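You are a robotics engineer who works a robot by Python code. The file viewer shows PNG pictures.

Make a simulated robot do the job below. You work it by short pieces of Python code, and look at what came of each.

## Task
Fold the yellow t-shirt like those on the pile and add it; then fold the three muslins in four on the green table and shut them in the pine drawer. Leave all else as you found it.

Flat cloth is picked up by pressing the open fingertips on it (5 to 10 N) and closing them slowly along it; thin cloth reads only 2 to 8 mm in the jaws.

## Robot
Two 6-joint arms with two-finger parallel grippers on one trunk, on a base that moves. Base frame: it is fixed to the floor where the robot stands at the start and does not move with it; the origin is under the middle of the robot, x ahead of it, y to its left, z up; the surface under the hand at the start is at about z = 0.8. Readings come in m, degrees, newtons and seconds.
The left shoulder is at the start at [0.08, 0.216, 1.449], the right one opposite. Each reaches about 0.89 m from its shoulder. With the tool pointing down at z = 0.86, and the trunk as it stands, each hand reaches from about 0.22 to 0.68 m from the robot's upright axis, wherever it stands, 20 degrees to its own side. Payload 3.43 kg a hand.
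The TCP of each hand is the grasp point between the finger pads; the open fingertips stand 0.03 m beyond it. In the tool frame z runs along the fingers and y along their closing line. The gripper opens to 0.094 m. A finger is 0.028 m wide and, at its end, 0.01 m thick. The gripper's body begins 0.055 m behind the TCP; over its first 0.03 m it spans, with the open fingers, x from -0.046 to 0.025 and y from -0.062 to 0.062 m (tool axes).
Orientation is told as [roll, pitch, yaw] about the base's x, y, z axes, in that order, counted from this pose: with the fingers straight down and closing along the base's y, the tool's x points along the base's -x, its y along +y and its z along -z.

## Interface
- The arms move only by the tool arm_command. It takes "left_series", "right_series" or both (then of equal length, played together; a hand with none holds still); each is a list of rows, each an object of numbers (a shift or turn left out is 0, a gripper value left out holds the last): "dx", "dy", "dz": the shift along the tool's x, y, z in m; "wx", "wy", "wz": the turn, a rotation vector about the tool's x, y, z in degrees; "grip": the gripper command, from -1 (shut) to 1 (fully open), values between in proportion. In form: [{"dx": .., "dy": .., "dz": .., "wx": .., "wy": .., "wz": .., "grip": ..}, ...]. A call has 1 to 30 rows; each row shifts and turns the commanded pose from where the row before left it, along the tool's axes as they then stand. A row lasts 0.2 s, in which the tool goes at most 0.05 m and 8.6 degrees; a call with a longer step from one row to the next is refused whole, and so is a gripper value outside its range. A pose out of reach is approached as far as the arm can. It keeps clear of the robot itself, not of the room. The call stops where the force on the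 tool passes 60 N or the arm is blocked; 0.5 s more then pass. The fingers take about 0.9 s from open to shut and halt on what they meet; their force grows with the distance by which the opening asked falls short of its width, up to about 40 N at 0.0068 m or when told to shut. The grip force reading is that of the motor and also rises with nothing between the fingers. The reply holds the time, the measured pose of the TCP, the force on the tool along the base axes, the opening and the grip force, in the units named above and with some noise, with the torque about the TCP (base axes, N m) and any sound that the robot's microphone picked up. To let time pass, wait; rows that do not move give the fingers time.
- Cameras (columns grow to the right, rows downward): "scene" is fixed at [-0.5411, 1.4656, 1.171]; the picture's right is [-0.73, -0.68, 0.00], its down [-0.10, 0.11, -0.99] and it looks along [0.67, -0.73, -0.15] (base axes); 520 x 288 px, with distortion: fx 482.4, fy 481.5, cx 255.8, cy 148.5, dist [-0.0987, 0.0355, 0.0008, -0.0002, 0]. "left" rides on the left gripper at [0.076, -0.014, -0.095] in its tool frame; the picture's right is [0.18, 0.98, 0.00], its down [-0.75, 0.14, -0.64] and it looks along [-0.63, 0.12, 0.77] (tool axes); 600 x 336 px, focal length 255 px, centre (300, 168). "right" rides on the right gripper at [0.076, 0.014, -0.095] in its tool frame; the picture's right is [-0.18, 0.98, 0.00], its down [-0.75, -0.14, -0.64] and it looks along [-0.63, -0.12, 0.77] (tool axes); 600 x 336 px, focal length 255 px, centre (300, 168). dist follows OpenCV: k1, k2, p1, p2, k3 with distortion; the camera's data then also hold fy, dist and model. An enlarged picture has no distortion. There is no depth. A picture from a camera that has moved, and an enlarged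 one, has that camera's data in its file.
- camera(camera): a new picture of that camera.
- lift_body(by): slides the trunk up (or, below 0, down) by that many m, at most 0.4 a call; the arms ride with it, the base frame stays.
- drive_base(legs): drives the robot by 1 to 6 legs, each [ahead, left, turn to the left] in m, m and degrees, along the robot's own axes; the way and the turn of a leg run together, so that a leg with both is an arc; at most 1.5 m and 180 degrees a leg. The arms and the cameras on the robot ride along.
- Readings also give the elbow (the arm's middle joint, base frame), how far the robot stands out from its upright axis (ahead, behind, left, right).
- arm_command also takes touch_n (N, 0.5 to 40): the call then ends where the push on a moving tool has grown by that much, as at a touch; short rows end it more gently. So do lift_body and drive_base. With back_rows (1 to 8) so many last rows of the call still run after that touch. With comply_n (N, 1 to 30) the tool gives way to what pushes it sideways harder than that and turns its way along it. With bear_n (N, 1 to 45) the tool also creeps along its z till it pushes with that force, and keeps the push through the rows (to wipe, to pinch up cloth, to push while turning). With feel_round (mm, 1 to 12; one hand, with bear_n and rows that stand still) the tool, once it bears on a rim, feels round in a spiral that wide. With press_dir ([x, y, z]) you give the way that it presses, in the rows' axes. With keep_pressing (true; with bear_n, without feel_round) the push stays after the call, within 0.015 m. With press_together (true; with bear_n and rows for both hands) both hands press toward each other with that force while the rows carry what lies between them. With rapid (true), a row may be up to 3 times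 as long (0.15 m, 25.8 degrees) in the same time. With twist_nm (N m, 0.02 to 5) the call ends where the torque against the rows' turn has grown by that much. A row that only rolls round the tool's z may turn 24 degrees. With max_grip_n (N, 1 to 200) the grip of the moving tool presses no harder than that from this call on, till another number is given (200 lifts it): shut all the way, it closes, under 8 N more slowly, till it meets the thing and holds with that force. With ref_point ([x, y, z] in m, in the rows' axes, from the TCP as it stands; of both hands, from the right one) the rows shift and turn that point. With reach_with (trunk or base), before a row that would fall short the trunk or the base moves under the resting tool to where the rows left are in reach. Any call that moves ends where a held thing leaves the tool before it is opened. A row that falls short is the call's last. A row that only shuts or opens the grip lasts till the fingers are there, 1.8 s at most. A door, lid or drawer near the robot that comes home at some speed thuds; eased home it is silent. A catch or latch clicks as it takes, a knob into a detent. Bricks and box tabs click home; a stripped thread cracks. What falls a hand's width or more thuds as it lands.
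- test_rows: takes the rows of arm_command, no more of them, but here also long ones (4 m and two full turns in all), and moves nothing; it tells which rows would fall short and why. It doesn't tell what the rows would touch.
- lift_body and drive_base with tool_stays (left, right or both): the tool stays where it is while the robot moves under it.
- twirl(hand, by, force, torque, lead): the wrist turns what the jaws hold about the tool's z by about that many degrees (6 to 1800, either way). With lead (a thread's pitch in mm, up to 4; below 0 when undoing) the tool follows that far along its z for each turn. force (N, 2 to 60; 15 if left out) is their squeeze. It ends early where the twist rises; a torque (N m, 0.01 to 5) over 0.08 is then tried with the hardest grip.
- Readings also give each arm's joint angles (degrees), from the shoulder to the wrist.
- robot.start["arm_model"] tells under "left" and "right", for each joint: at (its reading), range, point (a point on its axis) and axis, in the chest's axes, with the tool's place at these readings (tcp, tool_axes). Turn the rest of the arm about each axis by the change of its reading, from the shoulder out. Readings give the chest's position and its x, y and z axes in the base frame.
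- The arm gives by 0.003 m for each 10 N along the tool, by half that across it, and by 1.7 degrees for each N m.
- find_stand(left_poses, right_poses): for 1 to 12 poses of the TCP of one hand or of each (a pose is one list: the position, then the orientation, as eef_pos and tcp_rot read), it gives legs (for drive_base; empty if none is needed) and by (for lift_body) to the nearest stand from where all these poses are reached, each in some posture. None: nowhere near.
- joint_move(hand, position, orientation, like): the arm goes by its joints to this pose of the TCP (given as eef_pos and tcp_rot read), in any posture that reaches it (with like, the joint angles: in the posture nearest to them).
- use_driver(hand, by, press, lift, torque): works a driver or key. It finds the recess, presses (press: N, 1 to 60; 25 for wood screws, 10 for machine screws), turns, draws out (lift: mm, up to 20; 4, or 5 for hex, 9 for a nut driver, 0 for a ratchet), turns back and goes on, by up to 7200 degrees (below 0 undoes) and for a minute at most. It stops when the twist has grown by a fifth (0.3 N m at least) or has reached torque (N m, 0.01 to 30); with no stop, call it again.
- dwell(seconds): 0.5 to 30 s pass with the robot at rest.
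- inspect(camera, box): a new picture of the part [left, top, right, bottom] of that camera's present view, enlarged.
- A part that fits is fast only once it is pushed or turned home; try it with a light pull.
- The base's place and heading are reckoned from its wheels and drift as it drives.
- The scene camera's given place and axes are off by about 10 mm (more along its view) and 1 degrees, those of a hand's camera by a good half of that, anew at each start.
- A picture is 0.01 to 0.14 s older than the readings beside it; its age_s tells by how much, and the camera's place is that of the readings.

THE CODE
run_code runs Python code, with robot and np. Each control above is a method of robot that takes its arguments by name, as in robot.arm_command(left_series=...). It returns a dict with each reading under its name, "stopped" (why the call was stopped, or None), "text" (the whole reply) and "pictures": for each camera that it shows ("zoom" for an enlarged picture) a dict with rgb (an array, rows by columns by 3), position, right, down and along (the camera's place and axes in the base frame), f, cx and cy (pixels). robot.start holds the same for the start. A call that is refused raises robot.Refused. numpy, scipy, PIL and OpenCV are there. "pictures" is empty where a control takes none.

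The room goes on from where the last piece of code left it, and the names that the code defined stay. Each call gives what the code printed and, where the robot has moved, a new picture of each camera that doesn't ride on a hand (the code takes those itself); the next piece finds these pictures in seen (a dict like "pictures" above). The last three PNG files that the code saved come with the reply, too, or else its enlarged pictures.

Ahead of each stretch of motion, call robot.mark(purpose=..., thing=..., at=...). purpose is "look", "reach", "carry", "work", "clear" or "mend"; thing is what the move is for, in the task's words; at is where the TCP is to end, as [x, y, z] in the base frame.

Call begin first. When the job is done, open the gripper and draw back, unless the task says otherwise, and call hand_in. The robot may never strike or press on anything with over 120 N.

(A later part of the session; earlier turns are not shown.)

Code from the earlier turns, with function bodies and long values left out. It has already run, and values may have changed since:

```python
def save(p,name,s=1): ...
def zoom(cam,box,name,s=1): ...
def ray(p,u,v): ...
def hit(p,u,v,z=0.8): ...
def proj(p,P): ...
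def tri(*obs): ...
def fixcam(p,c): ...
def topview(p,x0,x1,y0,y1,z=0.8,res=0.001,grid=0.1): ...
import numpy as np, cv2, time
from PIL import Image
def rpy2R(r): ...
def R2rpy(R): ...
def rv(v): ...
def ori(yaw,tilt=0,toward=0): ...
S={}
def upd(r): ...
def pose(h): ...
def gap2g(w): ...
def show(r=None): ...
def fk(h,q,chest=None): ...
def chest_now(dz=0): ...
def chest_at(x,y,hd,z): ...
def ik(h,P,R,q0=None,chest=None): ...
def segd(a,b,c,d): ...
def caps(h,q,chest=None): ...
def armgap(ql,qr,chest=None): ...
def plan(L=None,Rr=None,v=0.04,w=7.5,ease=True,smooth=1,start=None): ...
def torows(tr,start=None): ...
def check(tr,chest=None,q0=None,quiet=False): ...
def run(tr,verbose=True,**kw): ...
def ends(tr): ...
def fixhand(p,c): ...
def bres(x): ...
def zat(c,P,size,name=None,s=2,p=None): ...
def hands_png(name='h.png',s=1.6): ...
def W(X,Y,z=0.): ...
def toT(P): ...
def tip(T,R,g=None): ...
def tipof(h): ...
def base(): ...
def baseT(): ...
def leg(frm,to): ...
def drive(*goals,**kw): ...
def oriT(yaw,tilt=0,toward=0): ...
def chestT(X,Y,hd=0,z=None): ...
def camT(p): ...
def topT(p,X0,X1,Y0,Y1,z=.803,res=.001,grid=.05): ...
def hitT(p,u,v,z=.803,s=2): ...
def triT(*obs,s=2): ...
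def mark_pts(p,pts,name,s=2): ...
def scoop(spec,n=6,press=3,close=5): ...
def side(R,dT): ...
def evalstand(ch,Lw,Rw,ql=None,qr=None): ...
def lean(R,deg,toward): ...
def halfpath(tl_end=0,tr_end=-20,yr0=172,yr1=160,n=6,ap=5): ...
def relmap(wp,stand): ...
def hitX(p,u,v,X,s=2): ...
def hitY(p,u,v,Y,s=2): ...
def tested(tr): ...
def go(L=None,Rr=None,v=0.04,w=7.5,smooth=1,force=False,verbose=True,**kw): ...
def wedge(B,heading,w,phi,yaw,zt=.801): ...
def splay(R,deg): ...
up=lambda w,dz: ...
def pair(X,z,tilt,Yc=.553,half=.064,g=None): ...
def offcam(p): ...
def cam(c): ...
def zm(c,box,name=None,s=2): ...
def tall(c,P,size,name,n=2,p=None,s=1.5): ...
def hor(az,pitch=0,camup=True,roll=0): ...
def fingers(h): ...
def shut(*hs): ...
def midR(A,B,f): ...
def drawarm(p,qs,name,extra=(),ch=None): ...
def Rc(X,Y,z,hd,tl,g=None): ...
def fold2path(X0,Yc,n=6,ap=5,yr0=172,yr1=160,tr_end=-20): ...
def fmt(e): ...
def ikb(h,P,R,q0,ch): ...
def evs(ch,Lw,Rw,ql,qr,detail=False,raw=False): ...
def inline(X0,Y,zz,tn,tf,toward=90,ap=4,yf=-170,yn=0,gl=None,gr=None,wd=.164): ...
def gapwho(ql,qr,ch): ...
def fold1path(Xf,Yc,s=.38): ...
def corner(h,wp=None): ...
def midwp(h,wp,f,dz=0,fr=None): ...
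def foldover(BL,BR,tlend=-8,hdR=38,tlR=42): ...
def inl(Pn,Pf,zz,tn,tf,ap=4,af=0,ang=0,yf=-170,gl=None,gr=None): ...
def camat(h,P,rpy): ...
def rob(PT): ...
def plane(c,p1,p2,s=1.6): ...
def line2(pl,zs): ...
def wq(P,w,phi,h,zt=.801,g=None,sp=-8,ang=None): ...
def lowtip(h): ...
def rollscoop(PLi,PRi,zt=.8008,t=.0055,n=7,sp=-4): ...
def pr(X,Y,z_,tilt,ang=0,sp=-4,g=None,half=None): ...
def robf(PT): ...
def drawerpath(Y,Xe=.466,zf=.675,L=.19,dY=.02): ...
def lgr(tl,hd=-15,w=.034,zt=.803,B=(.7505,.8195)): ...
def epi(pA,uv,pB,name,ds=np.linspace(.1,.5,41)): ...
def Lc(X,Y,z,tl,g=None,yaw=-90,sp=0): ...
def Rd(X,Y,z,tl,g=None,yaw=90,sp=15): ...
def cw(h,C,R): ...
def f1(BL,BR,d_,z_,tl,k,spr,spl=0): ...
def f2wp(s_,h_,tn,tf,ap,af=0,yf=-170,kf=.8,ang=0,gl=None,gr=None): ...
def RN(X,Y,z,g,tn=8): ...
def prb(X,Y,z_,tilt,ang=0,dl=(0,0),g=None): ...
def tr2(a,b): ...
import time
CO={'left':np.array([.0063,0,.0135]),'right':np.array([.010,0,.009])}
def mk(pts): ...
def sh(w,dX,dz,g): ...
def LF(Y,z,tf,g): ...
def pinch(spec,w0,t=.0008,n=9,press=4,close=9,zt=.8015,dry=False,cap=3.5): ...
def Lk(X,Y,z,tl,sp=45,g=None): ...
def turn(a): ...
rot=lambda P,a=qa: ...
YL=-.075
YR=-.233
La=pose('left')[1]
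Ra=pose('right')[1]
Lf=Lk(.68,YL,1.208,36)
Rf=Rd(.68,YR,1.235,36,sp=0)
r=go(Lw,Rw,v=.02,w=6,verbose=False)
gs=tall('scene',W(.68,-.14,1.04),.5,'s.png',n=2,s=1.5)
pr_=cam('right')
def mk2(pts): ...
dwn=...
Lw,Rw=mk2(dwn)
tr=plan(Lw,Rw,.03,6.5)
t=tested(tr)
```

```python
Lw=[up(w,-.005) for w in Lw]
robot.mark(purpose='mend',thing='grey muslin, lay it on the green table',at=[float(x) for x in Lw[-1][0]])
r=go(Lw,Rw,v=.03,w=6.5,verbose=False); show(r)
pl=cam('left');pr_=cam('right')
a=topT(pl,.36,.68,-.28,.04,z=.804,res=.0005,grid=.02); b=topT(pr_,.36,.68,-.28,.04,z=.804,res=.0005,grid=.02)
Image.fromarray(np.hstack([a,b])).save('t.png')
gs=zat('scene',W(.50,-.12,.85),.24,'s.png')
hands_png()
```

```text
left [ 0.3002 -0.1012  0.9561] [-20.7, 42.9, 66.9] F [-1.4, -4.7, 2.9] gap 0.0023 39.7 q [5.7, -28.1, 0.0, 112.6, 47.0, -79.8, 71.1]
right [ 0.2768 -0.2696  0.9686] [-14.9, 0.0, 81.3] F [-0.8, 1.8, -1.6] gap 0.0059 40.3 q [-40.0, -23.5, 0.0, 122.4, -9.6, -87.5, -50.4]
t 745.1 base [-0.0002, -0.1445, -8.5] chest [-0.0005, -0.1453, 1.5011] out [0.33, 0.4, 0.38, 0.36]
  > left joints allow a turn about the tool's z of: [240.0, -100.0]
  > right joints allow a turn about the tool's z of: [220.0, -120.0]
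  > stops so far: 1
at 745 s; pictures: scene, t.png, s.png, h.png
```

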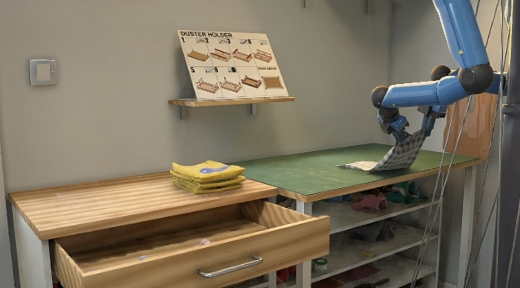

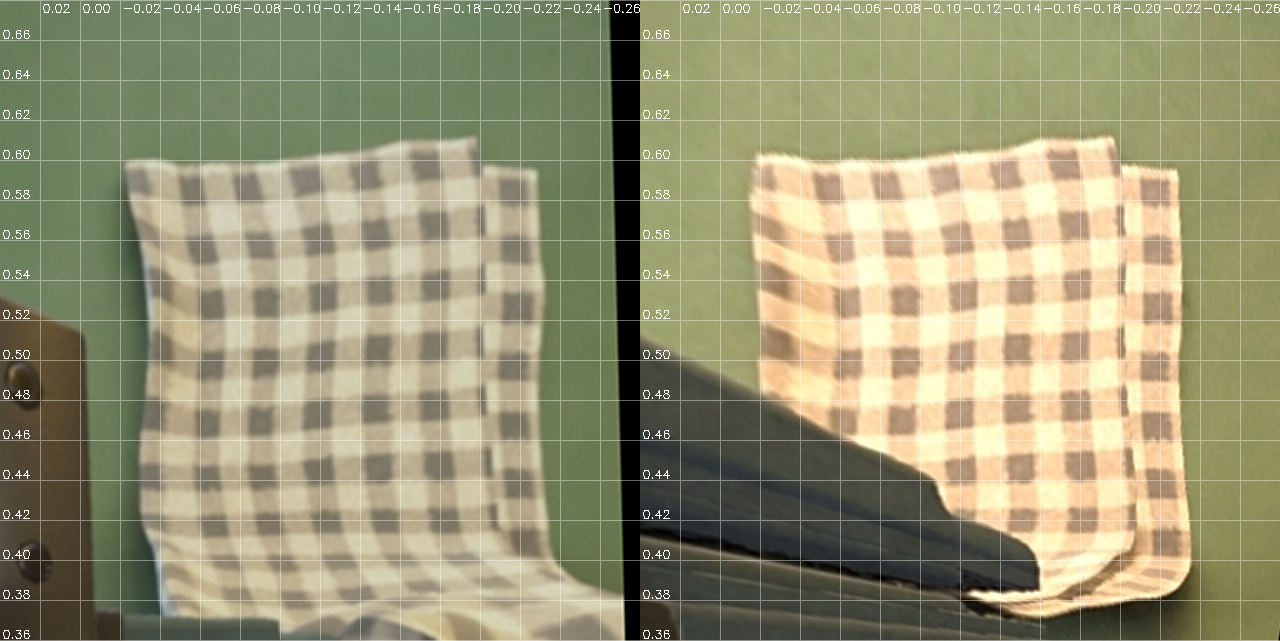

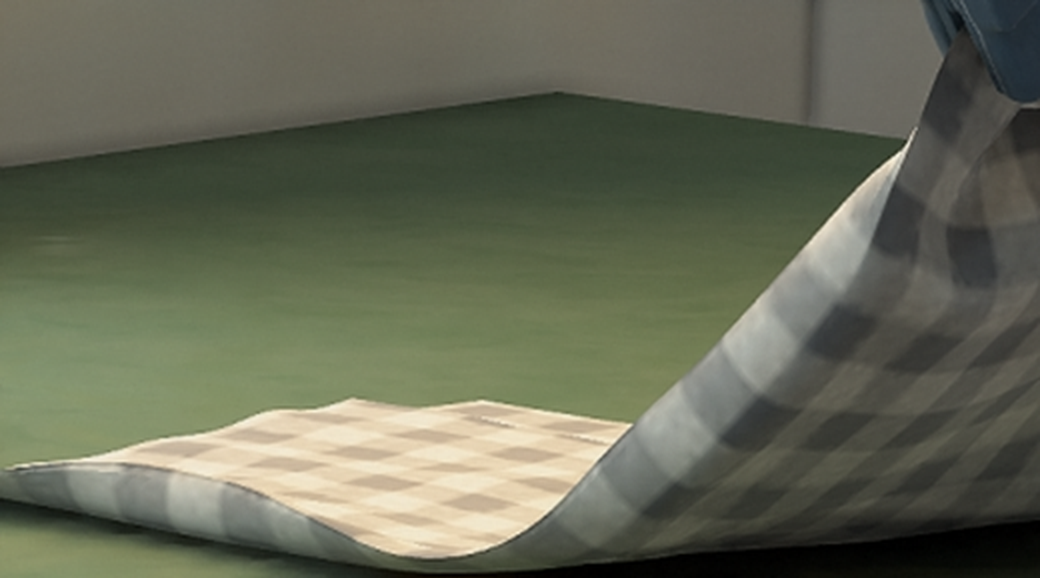

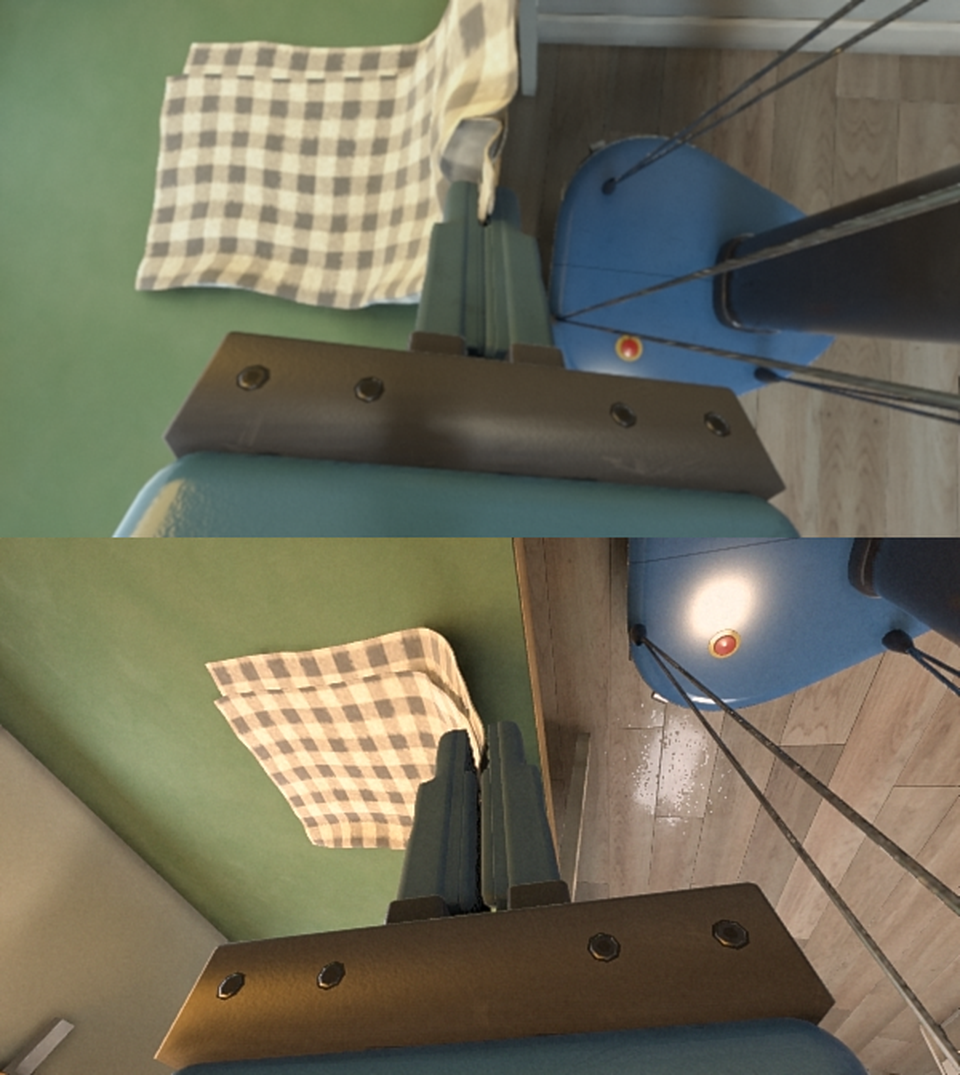

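```python
def f3(X,z_,tl,k,g=None,dzl=0):
    yl=YL+(-.058-YL)*k; yr=YR+(-.217-YR)*k
    return Lk(X-.002+.028*np.sin(np.radians(tl)),yl,z_-.028+dzl,tl,45,g),Rd(X,yr,z_,tl,g,sp=0)
wA=f3(.395,.985,10,.3)
wB=[f3(.45,.912,6,.55),f3(.508,.894,2,.8,dzl=.002),f3(.548,.866,-3,1,dzl=.004),f3(.572,.844,-5,1,dzl=.006)]
ql=np.array(S['left_joint angles']);qr=np.array(S['right_joint angles']); b=baseT()
print(evs(chestT(*b),[wA[0]],[wA[1]],ql,qr,detail=True))
print(evs(chestT(b[0],b[1],b[2],1.42),[w[0] for w in wB],[w[1] for w in wB],ql,qr,detail=True))
robot.mark(purpose='work',thing='grey muslin, second fold',at=[float(x) for x in wB[-1][1][0]])
r=go([wA[0]],[wA[1]],v=.03,verbose=False)
r=upd(robot.lift_body(by=-.075)); print(r['stopped'])
r=go([w[0] for w in wB],[w[1] for w in wB],v=.022)
print(toT(tipof('left')),toT(corner('right')))
gs=zat('scene',W(.52,-.10,.83),.18,'s.png')
hands_png()
```

```text
[[  0.      0.      0.118   5.    -14.    107.     46.    -89.     82.    -28.    -10.    115.     -5.    -97.    -63.   ]]
e[0. 0.] gap0.118@0 elb[107. 115.] wr[-89. -97.] roll[82. 63.]
[[   0.       0.       0.118    5.      -4.      99.      45.     -93.      86.     -23.       1.     107.      -2.    -102.     -67.   ]
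 [   0.       0.       0.119    4.       7.      84.      45.     -92.      86.     -20.      11.      91.      -1.    -100.     -70.   ]
 [   0.       0.       0.119    4.      17.      65.      45.     -90.      84.     -18.      20.      72.       1.     -96.     -72.   ]
 [   0.       0.       0.118    4.      25.      50.      45.     -86.      80.     -17.      27.      58.       1.     -90.     -73.   ]]
e[0. 0.] gap0.118@0 elb[50. 58.] wr[ -93. -102.] roll[86. 73.]
None
left rows 10 bad [] err [0. 0.] qmin [  4. -10.   0.  48.  45. -92.  79.] qmax [  5.  25.   0. 103.  46. -85.  86.] step 9.0 lowest link 0.879
right rows 10 bad [] err [0. 0.] qmin [ -26.   -6.    0.   57.   -4. -100.  -73.] qmax [-17.  27.   0. 112.   1. -89. -65.] step 9.0 lowest link 0.914
arm gap 0.118 at 1
left [ 0.5573 -0.1229  0.8432] [6.9, 44.8, 86.0] F [-0.6, -3.7, 4.9] gap 0.0023 39.8 q [4.1, 25.5, 0.0, 47.6, 44.7, -84.6, 78.5]
right [ 0.5333 -0.2934  0.8456] [5.0, 0.0, 81.4] F [-1.2, 0.5, -1.4] gap 0.0059 40.0 q [-16.9, 27.2, 0.0, 56.7, 1.5, -88.7, -73.2]
t 750.9 base [-0.0003, -0.1445, -8.5] chest [-0.0008, -0.1453, 1.426] out [0.62, 0.4, 0.38, 0.32]
  > left joints allow a turn about the tool's z of: [250.0, -90.0]
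  > right joints allow a turn about the tool's z of: [240.0, -100.0]
  > stops so far: 1
wall 14.0
[ 0.5676 -0.0584  0.8221] [ 0.5714 -0.2174  0.8436]
at 752 s; pictures: scene, s.png, h.png
```

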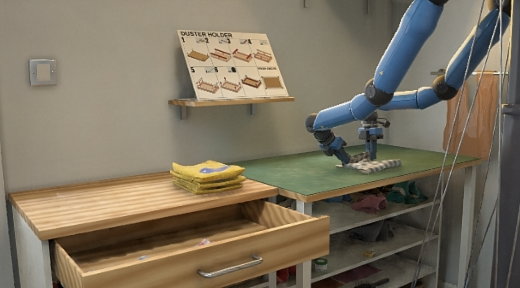

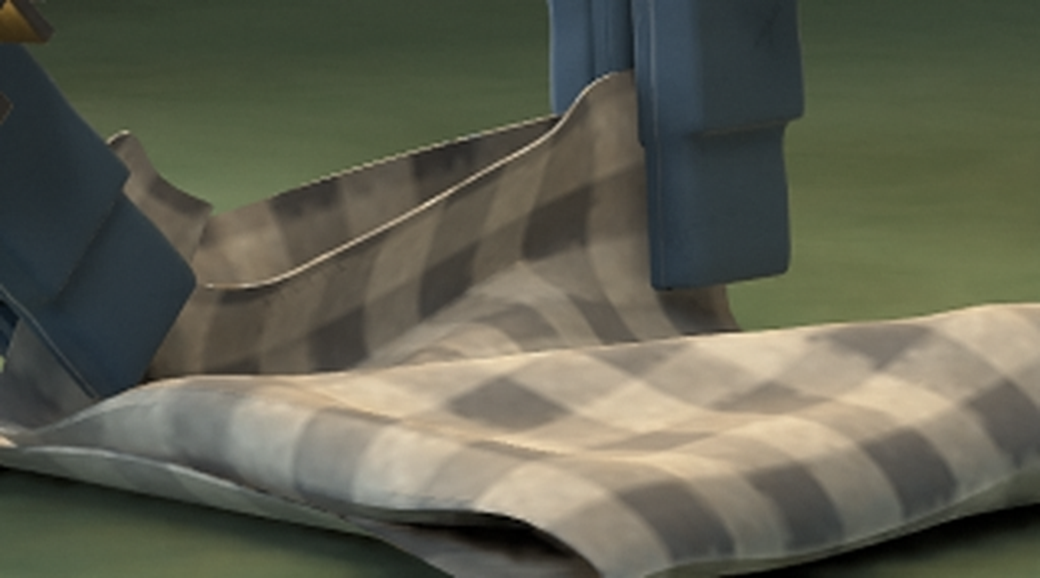

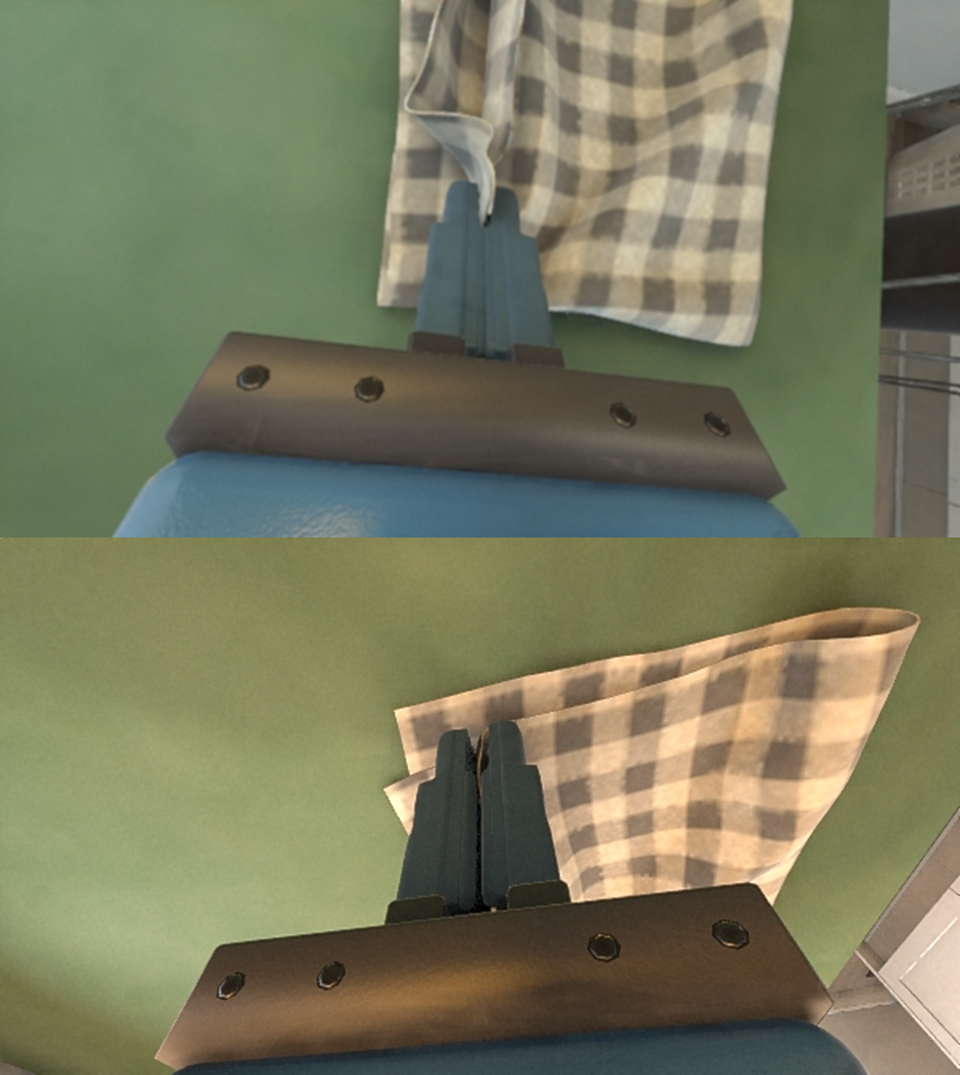

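```python
g=gap2g(.022)
l,r_=wB[-1]
robot.mark(purpose='clear',thing='grey muslin',at=[float(x) for x in r_[0]+W(.03,0,.05)])
r=go([sh(l,.0005,0,g),sh(l,.003,0,g)],[sh(r_,.0005,0,g),sh(r_,.003,0,g)],v=.0016,verbose=False)
print(S['left_finger_gap'],S['right_finger_gap'])
l2=f3(.606,.844,0,1,g,dzl=.006); l3=f3(.604,.895,3,1,g,dzl=.012)
r=go([l2[0]],[l2[1]],v=.012,verbose=False)
Rl=splay(oriT(-90,0,0),-4); Rr=splay(oriT(90,0,0),-4)
hl=tip(W(.43,-.06,.875),Rl,gap2g(.066)); hr=tip(W(.43,-.19,.875),Rr,gap2g(.066))
Lw=[l3[0],tip(W(.55,-.02,.90),splay(oriT(35,5,0),22),gap2g(.04)),tip(W(.49,-.02,.90),oriT(-28,5,0),gap2g(.055)),hl]
Rw=[l3[1],tip(W(.55,-.23,.89),Rr,gap2g(.04)),tip(W(.49,-.22,.885),Rr,gap2g(.055)),hr]
tr=plan(Lw,Rw,.035,8); ok,_=check(tr); t=tested(tr); print(t)
if ok and 'short' not in t:
    robot.mark(purpose='reach',thing='folded grey muslin',at=[float(x) for x in hl[0]-[0,0,.07]])
    run(tr,False)
    pl=cam('left');pr_=cam('right')
    a=topT(pl,.36,.66,-.28,.04,z=.81,res=.0005,grid=.02); b=topT(pr_,.36,.66,-.28,.04,z=.81,res=.0005,grid=.02)
    Image.fromarray(np.hstack([a,b])).save('t.png')
    gs=zat('scene',W(.51,-.10,.82),.18,'s.png')
    hands_png()
```

```text
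0.0215 0.0218
left rows 27 bad [] err [0. 0.] qmin [ -20.   -1.    0.   52.   -1. -111.  -70.] qmax [  4.  27.   0. 106.  45. -84.  78.] step 7.0 lowest link 0.91
right rows 27 bad [] err [0. 0.] qmin [ -25.    1.    0.   61.   -0. -104.  -75.] qmax [-14.  28.   0. 103.   4. -87. -64.] step 6.0 lowest link 0.942
arm gap 0.049 at 26
every row is in reach
at 762 s; pictures: scene, t.png, s.png, h.png
```

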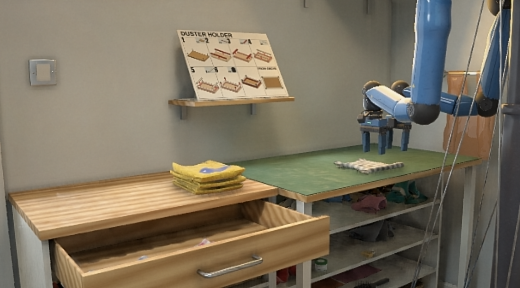

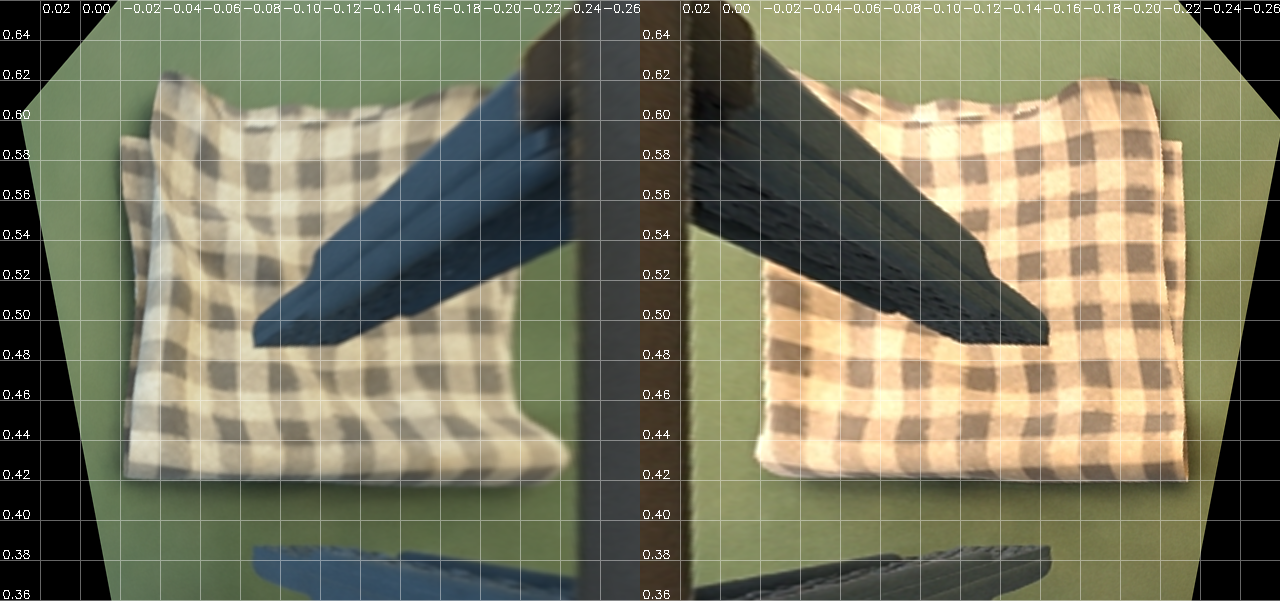

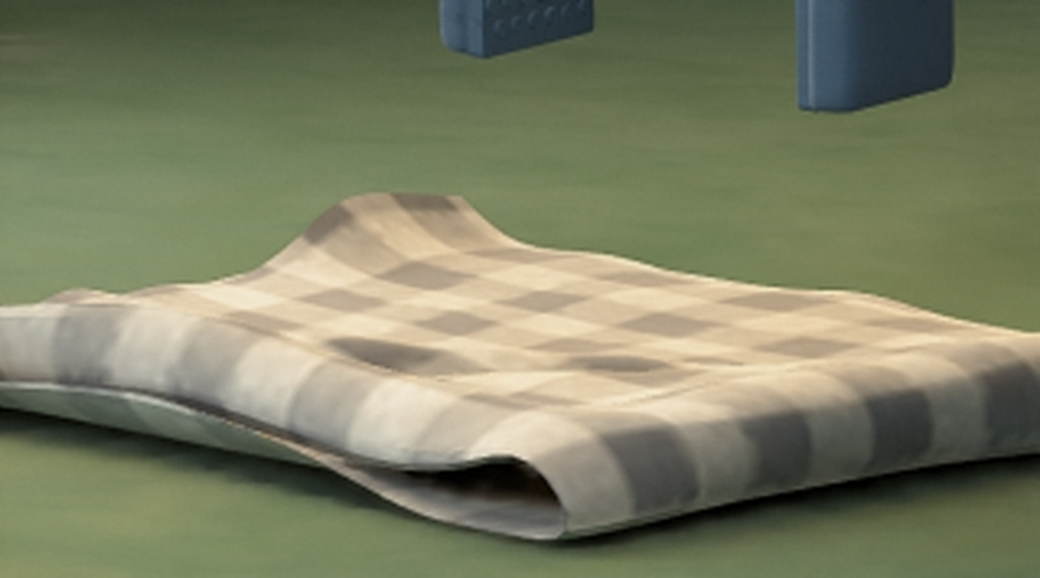

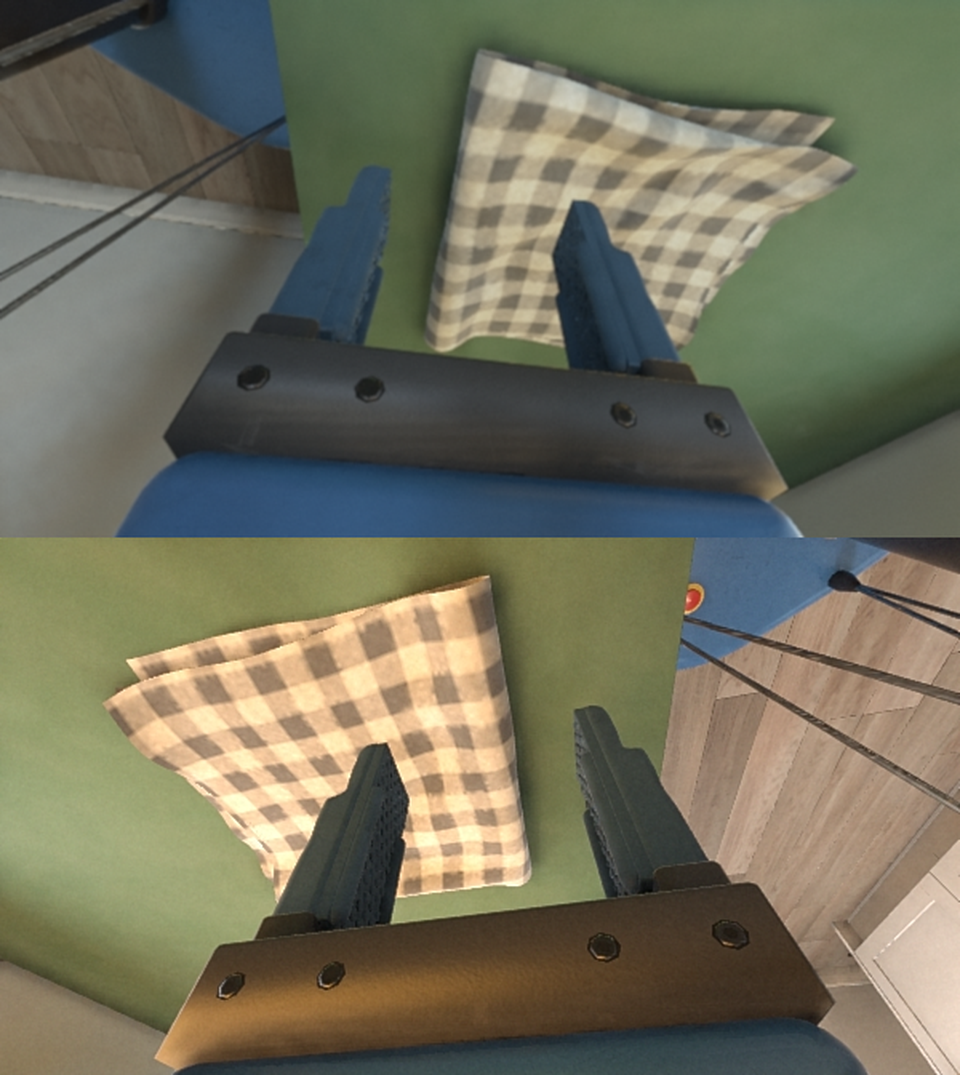

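```python
spec={'left':((.462,-.053),Rl,(1,0)),'right':((.461,-.186),Rr,(1,0))}
kw=dict(t=.0024,zt=.8038,cap=9,close=8)
tr=pinch(spec,.058,dry=True,**kw); lw=tr['left'][0]; rw=tr['right'][0]
check(tr); print(tested(tr))
robot.mark(purpose='reach',thing='folded grey muslin',at=[float(x) for x in lw[0]])
go([up(lw,.003)],[up(rw,.003)],verbose=False,v=.025)
r=pinch(spec,.058,**kw)
print(toT(tipof('left')),lowtip('left'),toT(tipof('right')),lowtip('right'))
zl=zat('left',tipof('left'),.09,'zl.png'); zr=zat('right',tipof('right'),.09,'zr.png')
zs=zat('scene',W(.48,-.09,.82),.15,'s.png')
```

```text
left rows 13 bad [] err [0. 0.] qmin [-19.  -3.   0.  93.   1. -89. -72.] qmax [-18.  -1.   0.  94.   3. -82. -71.] step 3.0 lowest link 0.899
right rows 13 bad [] err [0. 0.] qmin [-26.  -0.   0.  90.  -0. -88. -65.] qmax [-25.   1.   0.  91.   3. -82. -64.] step 3.0 lowest link 0.899
arm gap 0.052 at 1
every row is in reach
left [ 0.4405 -0.1196  0.8325] [8.3, -3.8, -99.2] F [-6.8, -0.5, 7.9] gap 0.0109 40.3 q [-18.8, -1.8, 0.0, 93.3, 1.1, -82.6, -71.6]
right [ 0.4182 -0.2532  0.8331] [-8.9, -4.0, 82.3] F [-7.2, 1.8, 7.8] gap 0.0097 40.0 q [-26.0, 0.3, 0.0, 91.0, -0.2, -81.7, -64.5]
t 767.3 base [-0.0003, -0.1446, -8.5] chest [-0.0041, -0.1449, 1.426] out [0.47, 0.4, 0.38, 0.32]
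  > left joints allow a turn about the tool's z of: [100.0, -240.0]
  > right joints allow a turn about the tool's z of: [230.0, -100.0]
  > stops so far: 1
wall 19.3
[ 0.4578 -0.0536  0.8029] [0.8002, 0.8029] [ 0.4563 -0.1849  0.8035] [0.8034, 0.8008]
at 767 s; pictures: scene, zl.png, zr.png, s.png
```

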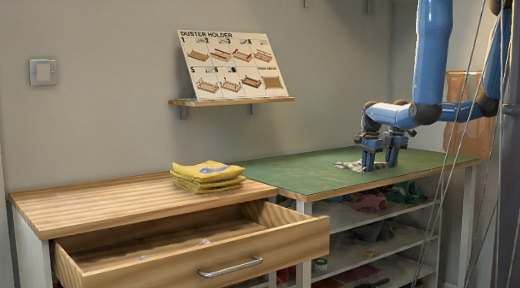

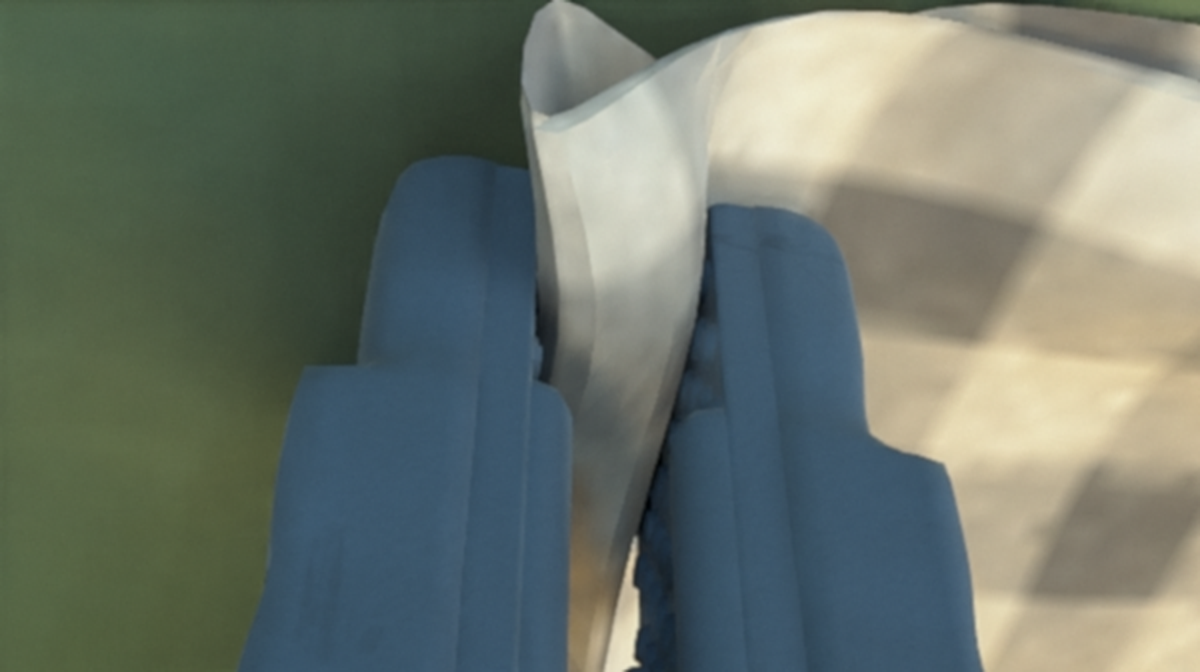

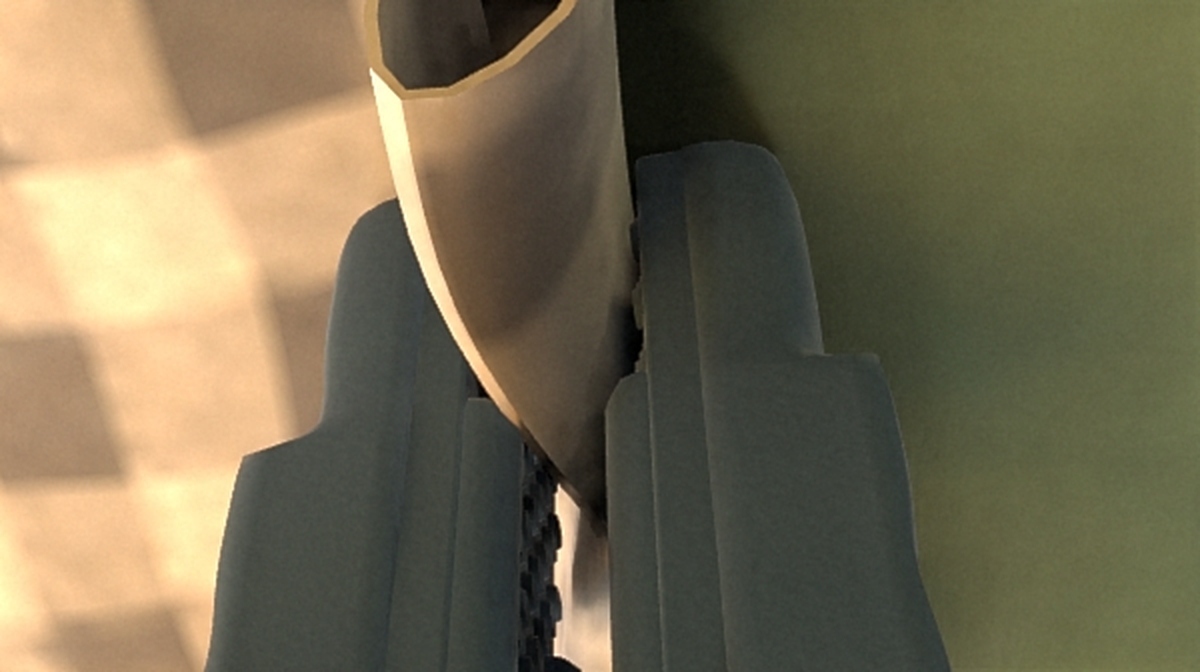

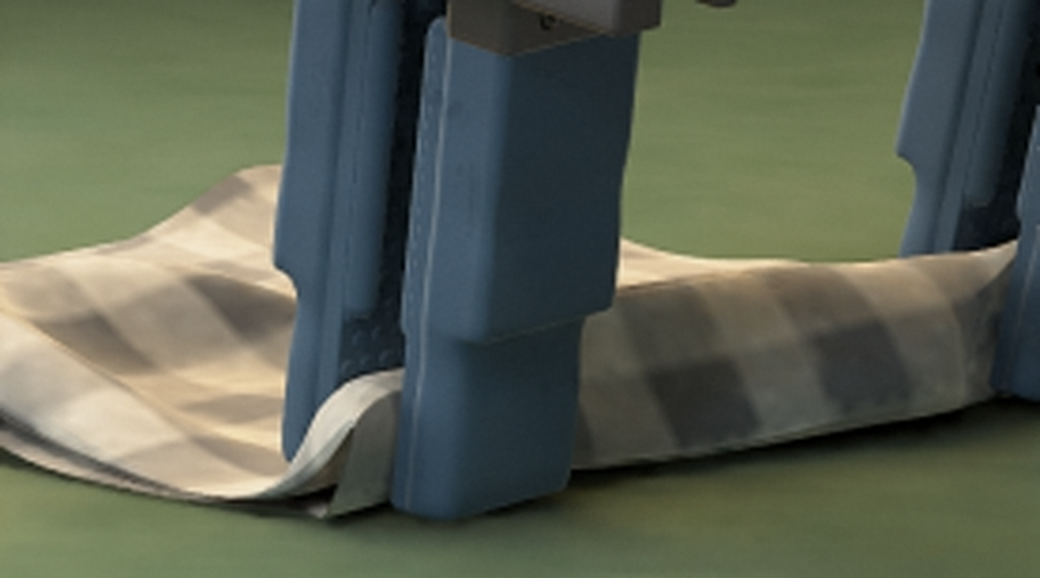

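```python
HALF=.0657; Ym=-.1193
STD=(-.05,.55,0)
cp=[relmap(w,STD) for w in prb(.40,.553,1.04,24,0)]
ws=[prb(.46,Ym,.835,13,0),prb(.48,Ym,.905,22,0),prb(.50,Ym-.005,.985,24,0),cp]
ql=np.array(S['left_joint angles']);qr=np.array(S['right_joint angles'])
print(evs(chestT(*baseT()),[w[0] for w in ws],[w[1] for w in ws],ql,qr,detail=True))
robot.mark(purpose='carry',thing='folded grey muslin',at=[float(x) for x in cp[0][0]])
r=go([w[0] for w in ws],[w[1] for w in ws],v=.022)
zs=tall('scene',W(.48,-.13,.96),.26,'s.png')
hands_png()
```

```text
[[   0.      0.      0.05  -20.     -5.    102.     -1.    -83.    -71.    -27.     -2.     99.     -2.    -83.    -63.  ]
 [   0.      0.      0.05  -21.     -6.    114.     -4.    -86.    -71.    -28.     -3.    111.     -7.    -86.    -63.  ]
 [   0.      0.      0.05  -21.     -0.    122.     -5.    -98.    -72.    -26.      2.    120.     -7.    -98.    -67.  ]
 [   0.      0.      0.05  -25.      2.    131.     -7.   -109.    -69.    -26.      2.    131.     -7.   -109.    -68.  ]]
e[0. 0.] gap0.050@3 elb[102.  99.] wr[-109. -109.] roll[72. 68.]
left rows 13 bad [] err [0. 0.] qmin [ -25.   -6.    0.   98.   -7. -109.  -72.] qmax [-19.   2.   0. 131.   0. -83. -69.] step 4.0 lowest link 0.919
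right rows 13 bad [] err [0. 0.] qmin [ -28.   -3.    0.   96.   -7. -109.  -68.] qmax [-26.   2.   0. 130.  -1. -83. -63.] step 4.0 lowest link 0.919
arm gap 0.05 at 0
left [ 0.4444 -0.1382  1.065 ] [24.5, -3.6, -100.5] F [-1.2, -2.4, -0.5] gap 0.0097 39.5 q [-25.1, 1.0, 0.0, 131.5, -6.7, -108.4, -69.6]
right [ 0.4254 -0.274   1.0633] [-24.1, -3.7, 82.9] F [1.0, 3.7, -2.1] gap 0.0094 38.5 q [-26.4, 1.8, 0.0, 130.3, -7.2, -108.4, -67.9]
t 770.5 base [-0.0002, -0.1445, -8.5] chest [0.0001, -0.1453, 1.4259] out [0.47, 0.4, 0.38, 0.32]
  > left joints allow a turn about the tool's z of: [100.0, -240.0]
  > right joints allow a turn about the tool's z of: [240.0, -100.0]
  > stops so far: 1
wall 18.1
at 772 s; pictures: scene, s.png, h.png
```

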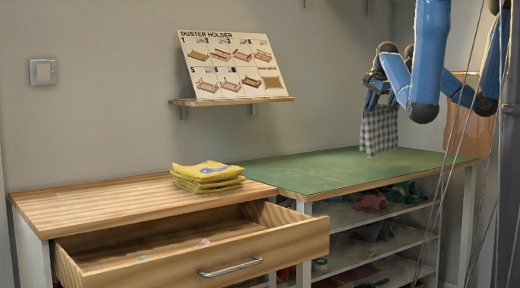

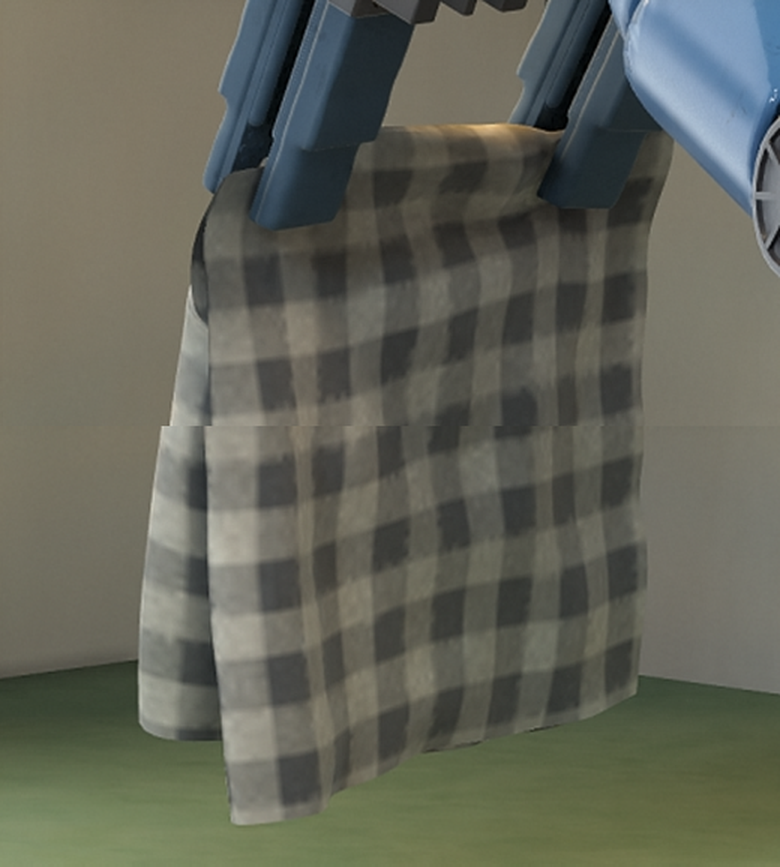

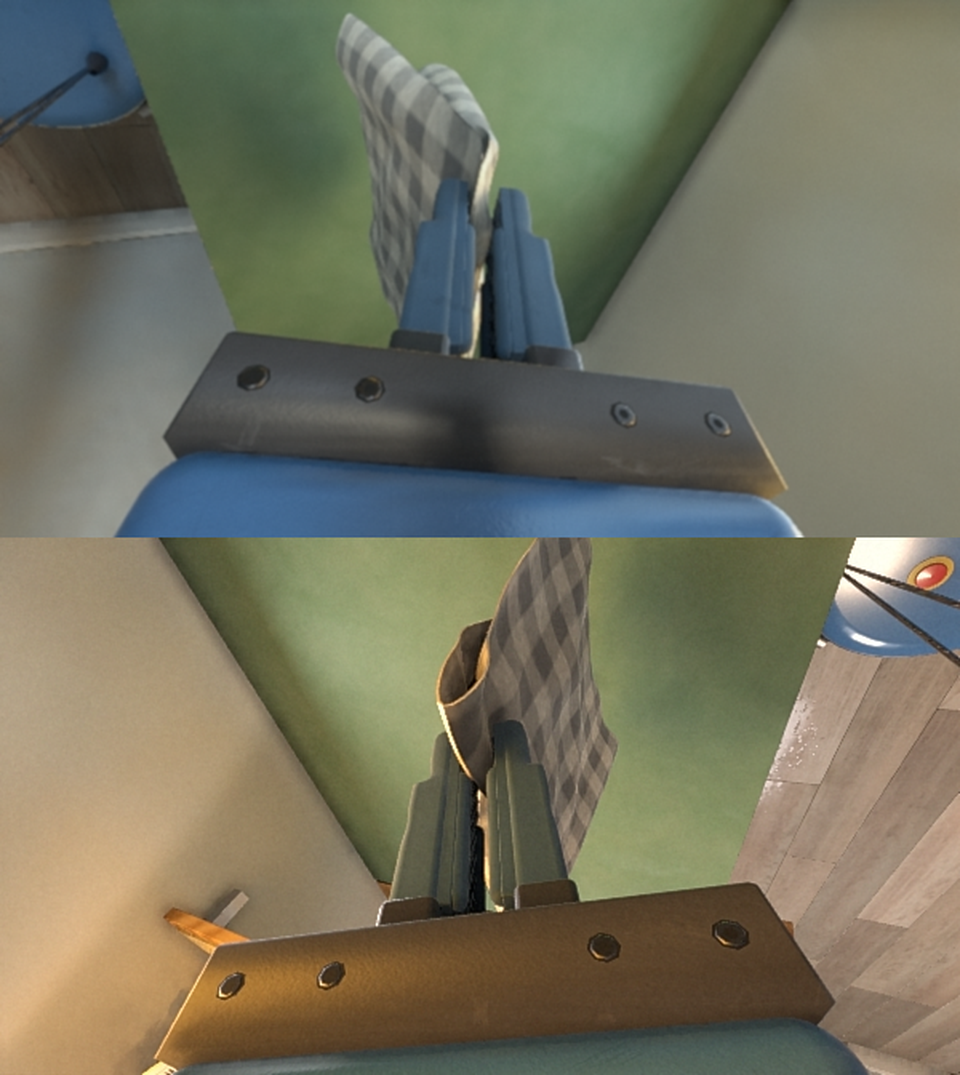

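```python
import inspect as _i
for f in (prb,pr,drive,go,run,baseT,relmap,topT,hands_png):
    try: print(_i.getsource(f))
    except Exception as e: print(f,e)
print(baseT())
show() if callable(show) else None
```

```text
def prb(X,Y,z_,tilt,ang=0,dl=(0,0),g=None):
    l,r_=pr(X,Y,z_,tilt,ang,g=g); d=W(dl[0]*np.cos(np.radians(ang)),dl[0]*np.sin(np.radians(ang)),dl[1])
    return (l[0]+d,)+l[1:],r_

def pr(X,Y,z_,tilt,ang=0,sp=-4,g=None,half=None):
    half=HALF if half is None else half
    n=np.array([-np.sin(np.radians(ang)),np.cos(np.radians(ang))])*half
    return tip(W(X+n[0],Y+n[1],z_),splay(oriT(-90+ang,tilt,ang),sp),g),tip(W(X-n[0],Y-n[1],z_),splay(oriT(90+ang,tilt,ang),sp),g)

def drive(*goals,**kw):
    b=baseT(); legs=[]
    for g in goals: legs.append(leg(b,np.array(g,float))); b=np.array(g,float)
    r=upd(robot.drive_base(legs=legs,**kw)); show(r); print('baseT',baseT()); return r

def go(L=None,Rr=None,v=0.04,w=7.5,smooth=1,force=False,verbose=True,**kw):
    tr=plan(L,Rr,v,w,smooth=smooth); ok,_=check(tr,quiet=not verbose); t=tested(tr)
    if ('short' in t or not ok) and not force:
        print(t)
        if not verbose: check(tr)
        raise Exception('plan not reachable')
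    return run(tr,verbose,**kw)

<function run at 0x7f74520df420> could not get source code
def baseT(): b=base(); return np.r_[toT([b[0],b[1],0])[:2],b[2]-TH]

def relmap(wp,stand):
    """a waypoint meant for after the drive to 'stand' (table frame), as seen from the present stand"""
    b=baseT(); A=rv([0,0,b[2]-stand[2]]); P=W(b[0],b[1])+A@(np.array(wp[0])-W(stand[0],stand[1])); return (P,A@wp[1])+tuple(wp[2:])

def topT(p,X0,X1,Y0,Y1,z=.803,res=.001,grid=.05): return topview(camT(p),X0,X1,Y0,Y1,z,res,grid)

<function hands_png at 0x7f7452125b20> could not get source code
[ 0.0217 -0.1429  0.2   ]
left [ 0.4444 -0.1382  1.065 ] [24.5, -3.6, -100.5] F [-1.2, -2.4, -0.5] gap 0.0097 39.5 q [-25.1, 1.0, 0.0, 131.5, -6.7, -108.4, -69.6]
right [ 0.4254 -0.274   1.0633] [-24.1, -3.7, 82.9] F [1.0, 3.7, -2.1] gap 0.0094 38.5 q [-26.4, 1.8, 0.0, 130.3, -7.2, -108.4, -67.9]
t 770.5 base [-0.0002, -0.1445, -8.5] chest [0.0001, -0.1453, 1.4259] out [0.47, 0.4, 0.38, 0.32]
at 772 s; pictures: none, as the robot has not moved
```

```python
print(STD, cp[0][0], cp[1][0])
robot.mark(purpose="carry",thing="grey muslin",at=[float(x) for x in W(.40,.62,1.065)])
r=drive((-.07,.22,0),STD); print(r['stopped'])
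hands_png()
```

```text
(-0.05, 0.55, 0) [ 0.4432 -0.1393  1.0673] [ 0.4231 -0.2734  1.0673]
left [0.4789 0.5631 1.0645] [24.5, -4.0, -100.7] F [-1.4, -2.2, 0.8] gap 0.0097 39.9 q [-25.0, 0.9, 0.0, 131.5, -6.4, -108.2, -69.5]
right [0.4595 0.428  1.0638] [-24.2, -3.5, 82.7] F [1.5, 2.4, -1.6] gap 0.0094 38.1 q [-26.5, 1.8, 0.0, 130.2, -7.3, -108.4, -67.9]
t 777.5 base [0.031, 0.558, -8.7] chest [0.0343, 0.5591, 1.4259] out [0.47, 0.4, 0.35, 0.36]
  > stops so far: 1
baseT [-0.0538  0.5563  0.    ]
None
at 778 s; pictures: scene, h.png
```

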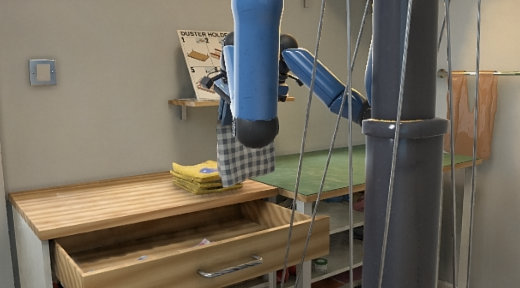

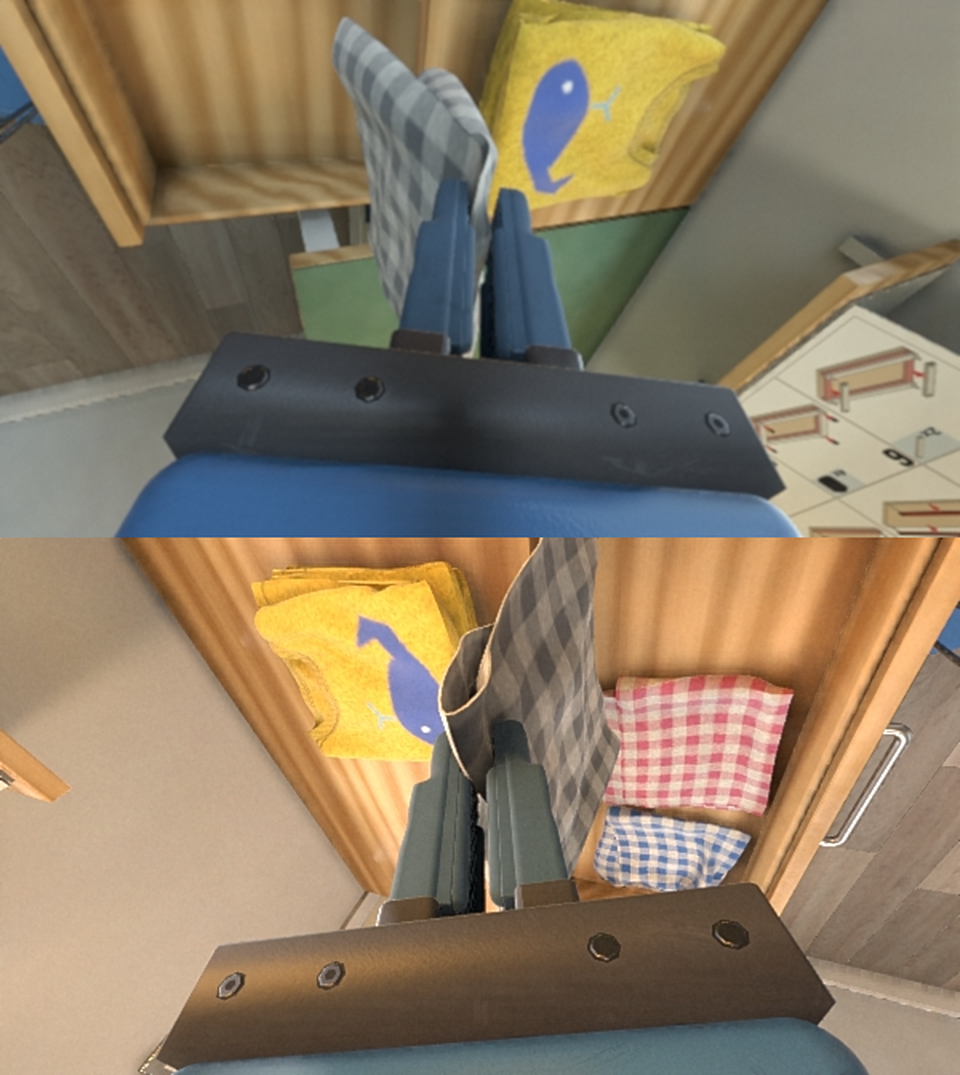

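```python
pl=cam('left'); prr=cam('right')
a=topT(pl,.12,.56,.36,1.14,z=.679,res=.001); b=topT(prr,.12,.56,.36,1.14,z=.679,res=.001)
print(type(a), getattr(a,'shape',None) or a.size)
import PIL.Image as PI
def arr(x): return np.array(x)
save(np.vstack([arr(a),arr(b)]),'top.png')
print(toT(tipof('left')) if True else '', toT(tipof('right')))
```

```text
<class 'numpy.ndarray'> (441, 780, 3)
Traceback (most recent call last):
  File "code287", line 6, in <module>
    save(np.vstack([arr(a),arr(b)]),'top.png')
    ~~~~^^^^^^^^^^^^^^^^^^^^^^^^^^^^^^^^^^^^^^
  File "code1", line 6, in save
    im=Image.fromarray(np.asarray(p['rgb']).astype(np.uint8))
                                  ~^^^^^^^
IndexError: only integers, slices (`:`), ellipsis (`...`), numpy.newaxis (`None`) and integer or boolean arrays are valid indices
at 779 s; pictures: none, as the robot has not moved
```

```python
PI.fromarray(np.vstack([a,b]).astype(np.uint8)).resize((1170,1323)).save('top.png')
print(toT(tipof('left')), toT(tipof('right')))
```

```text
[0.4006 0.6267 1.0373] [0.4017 0.4946 1.0365]
at 779 s; pictures: top.png
```

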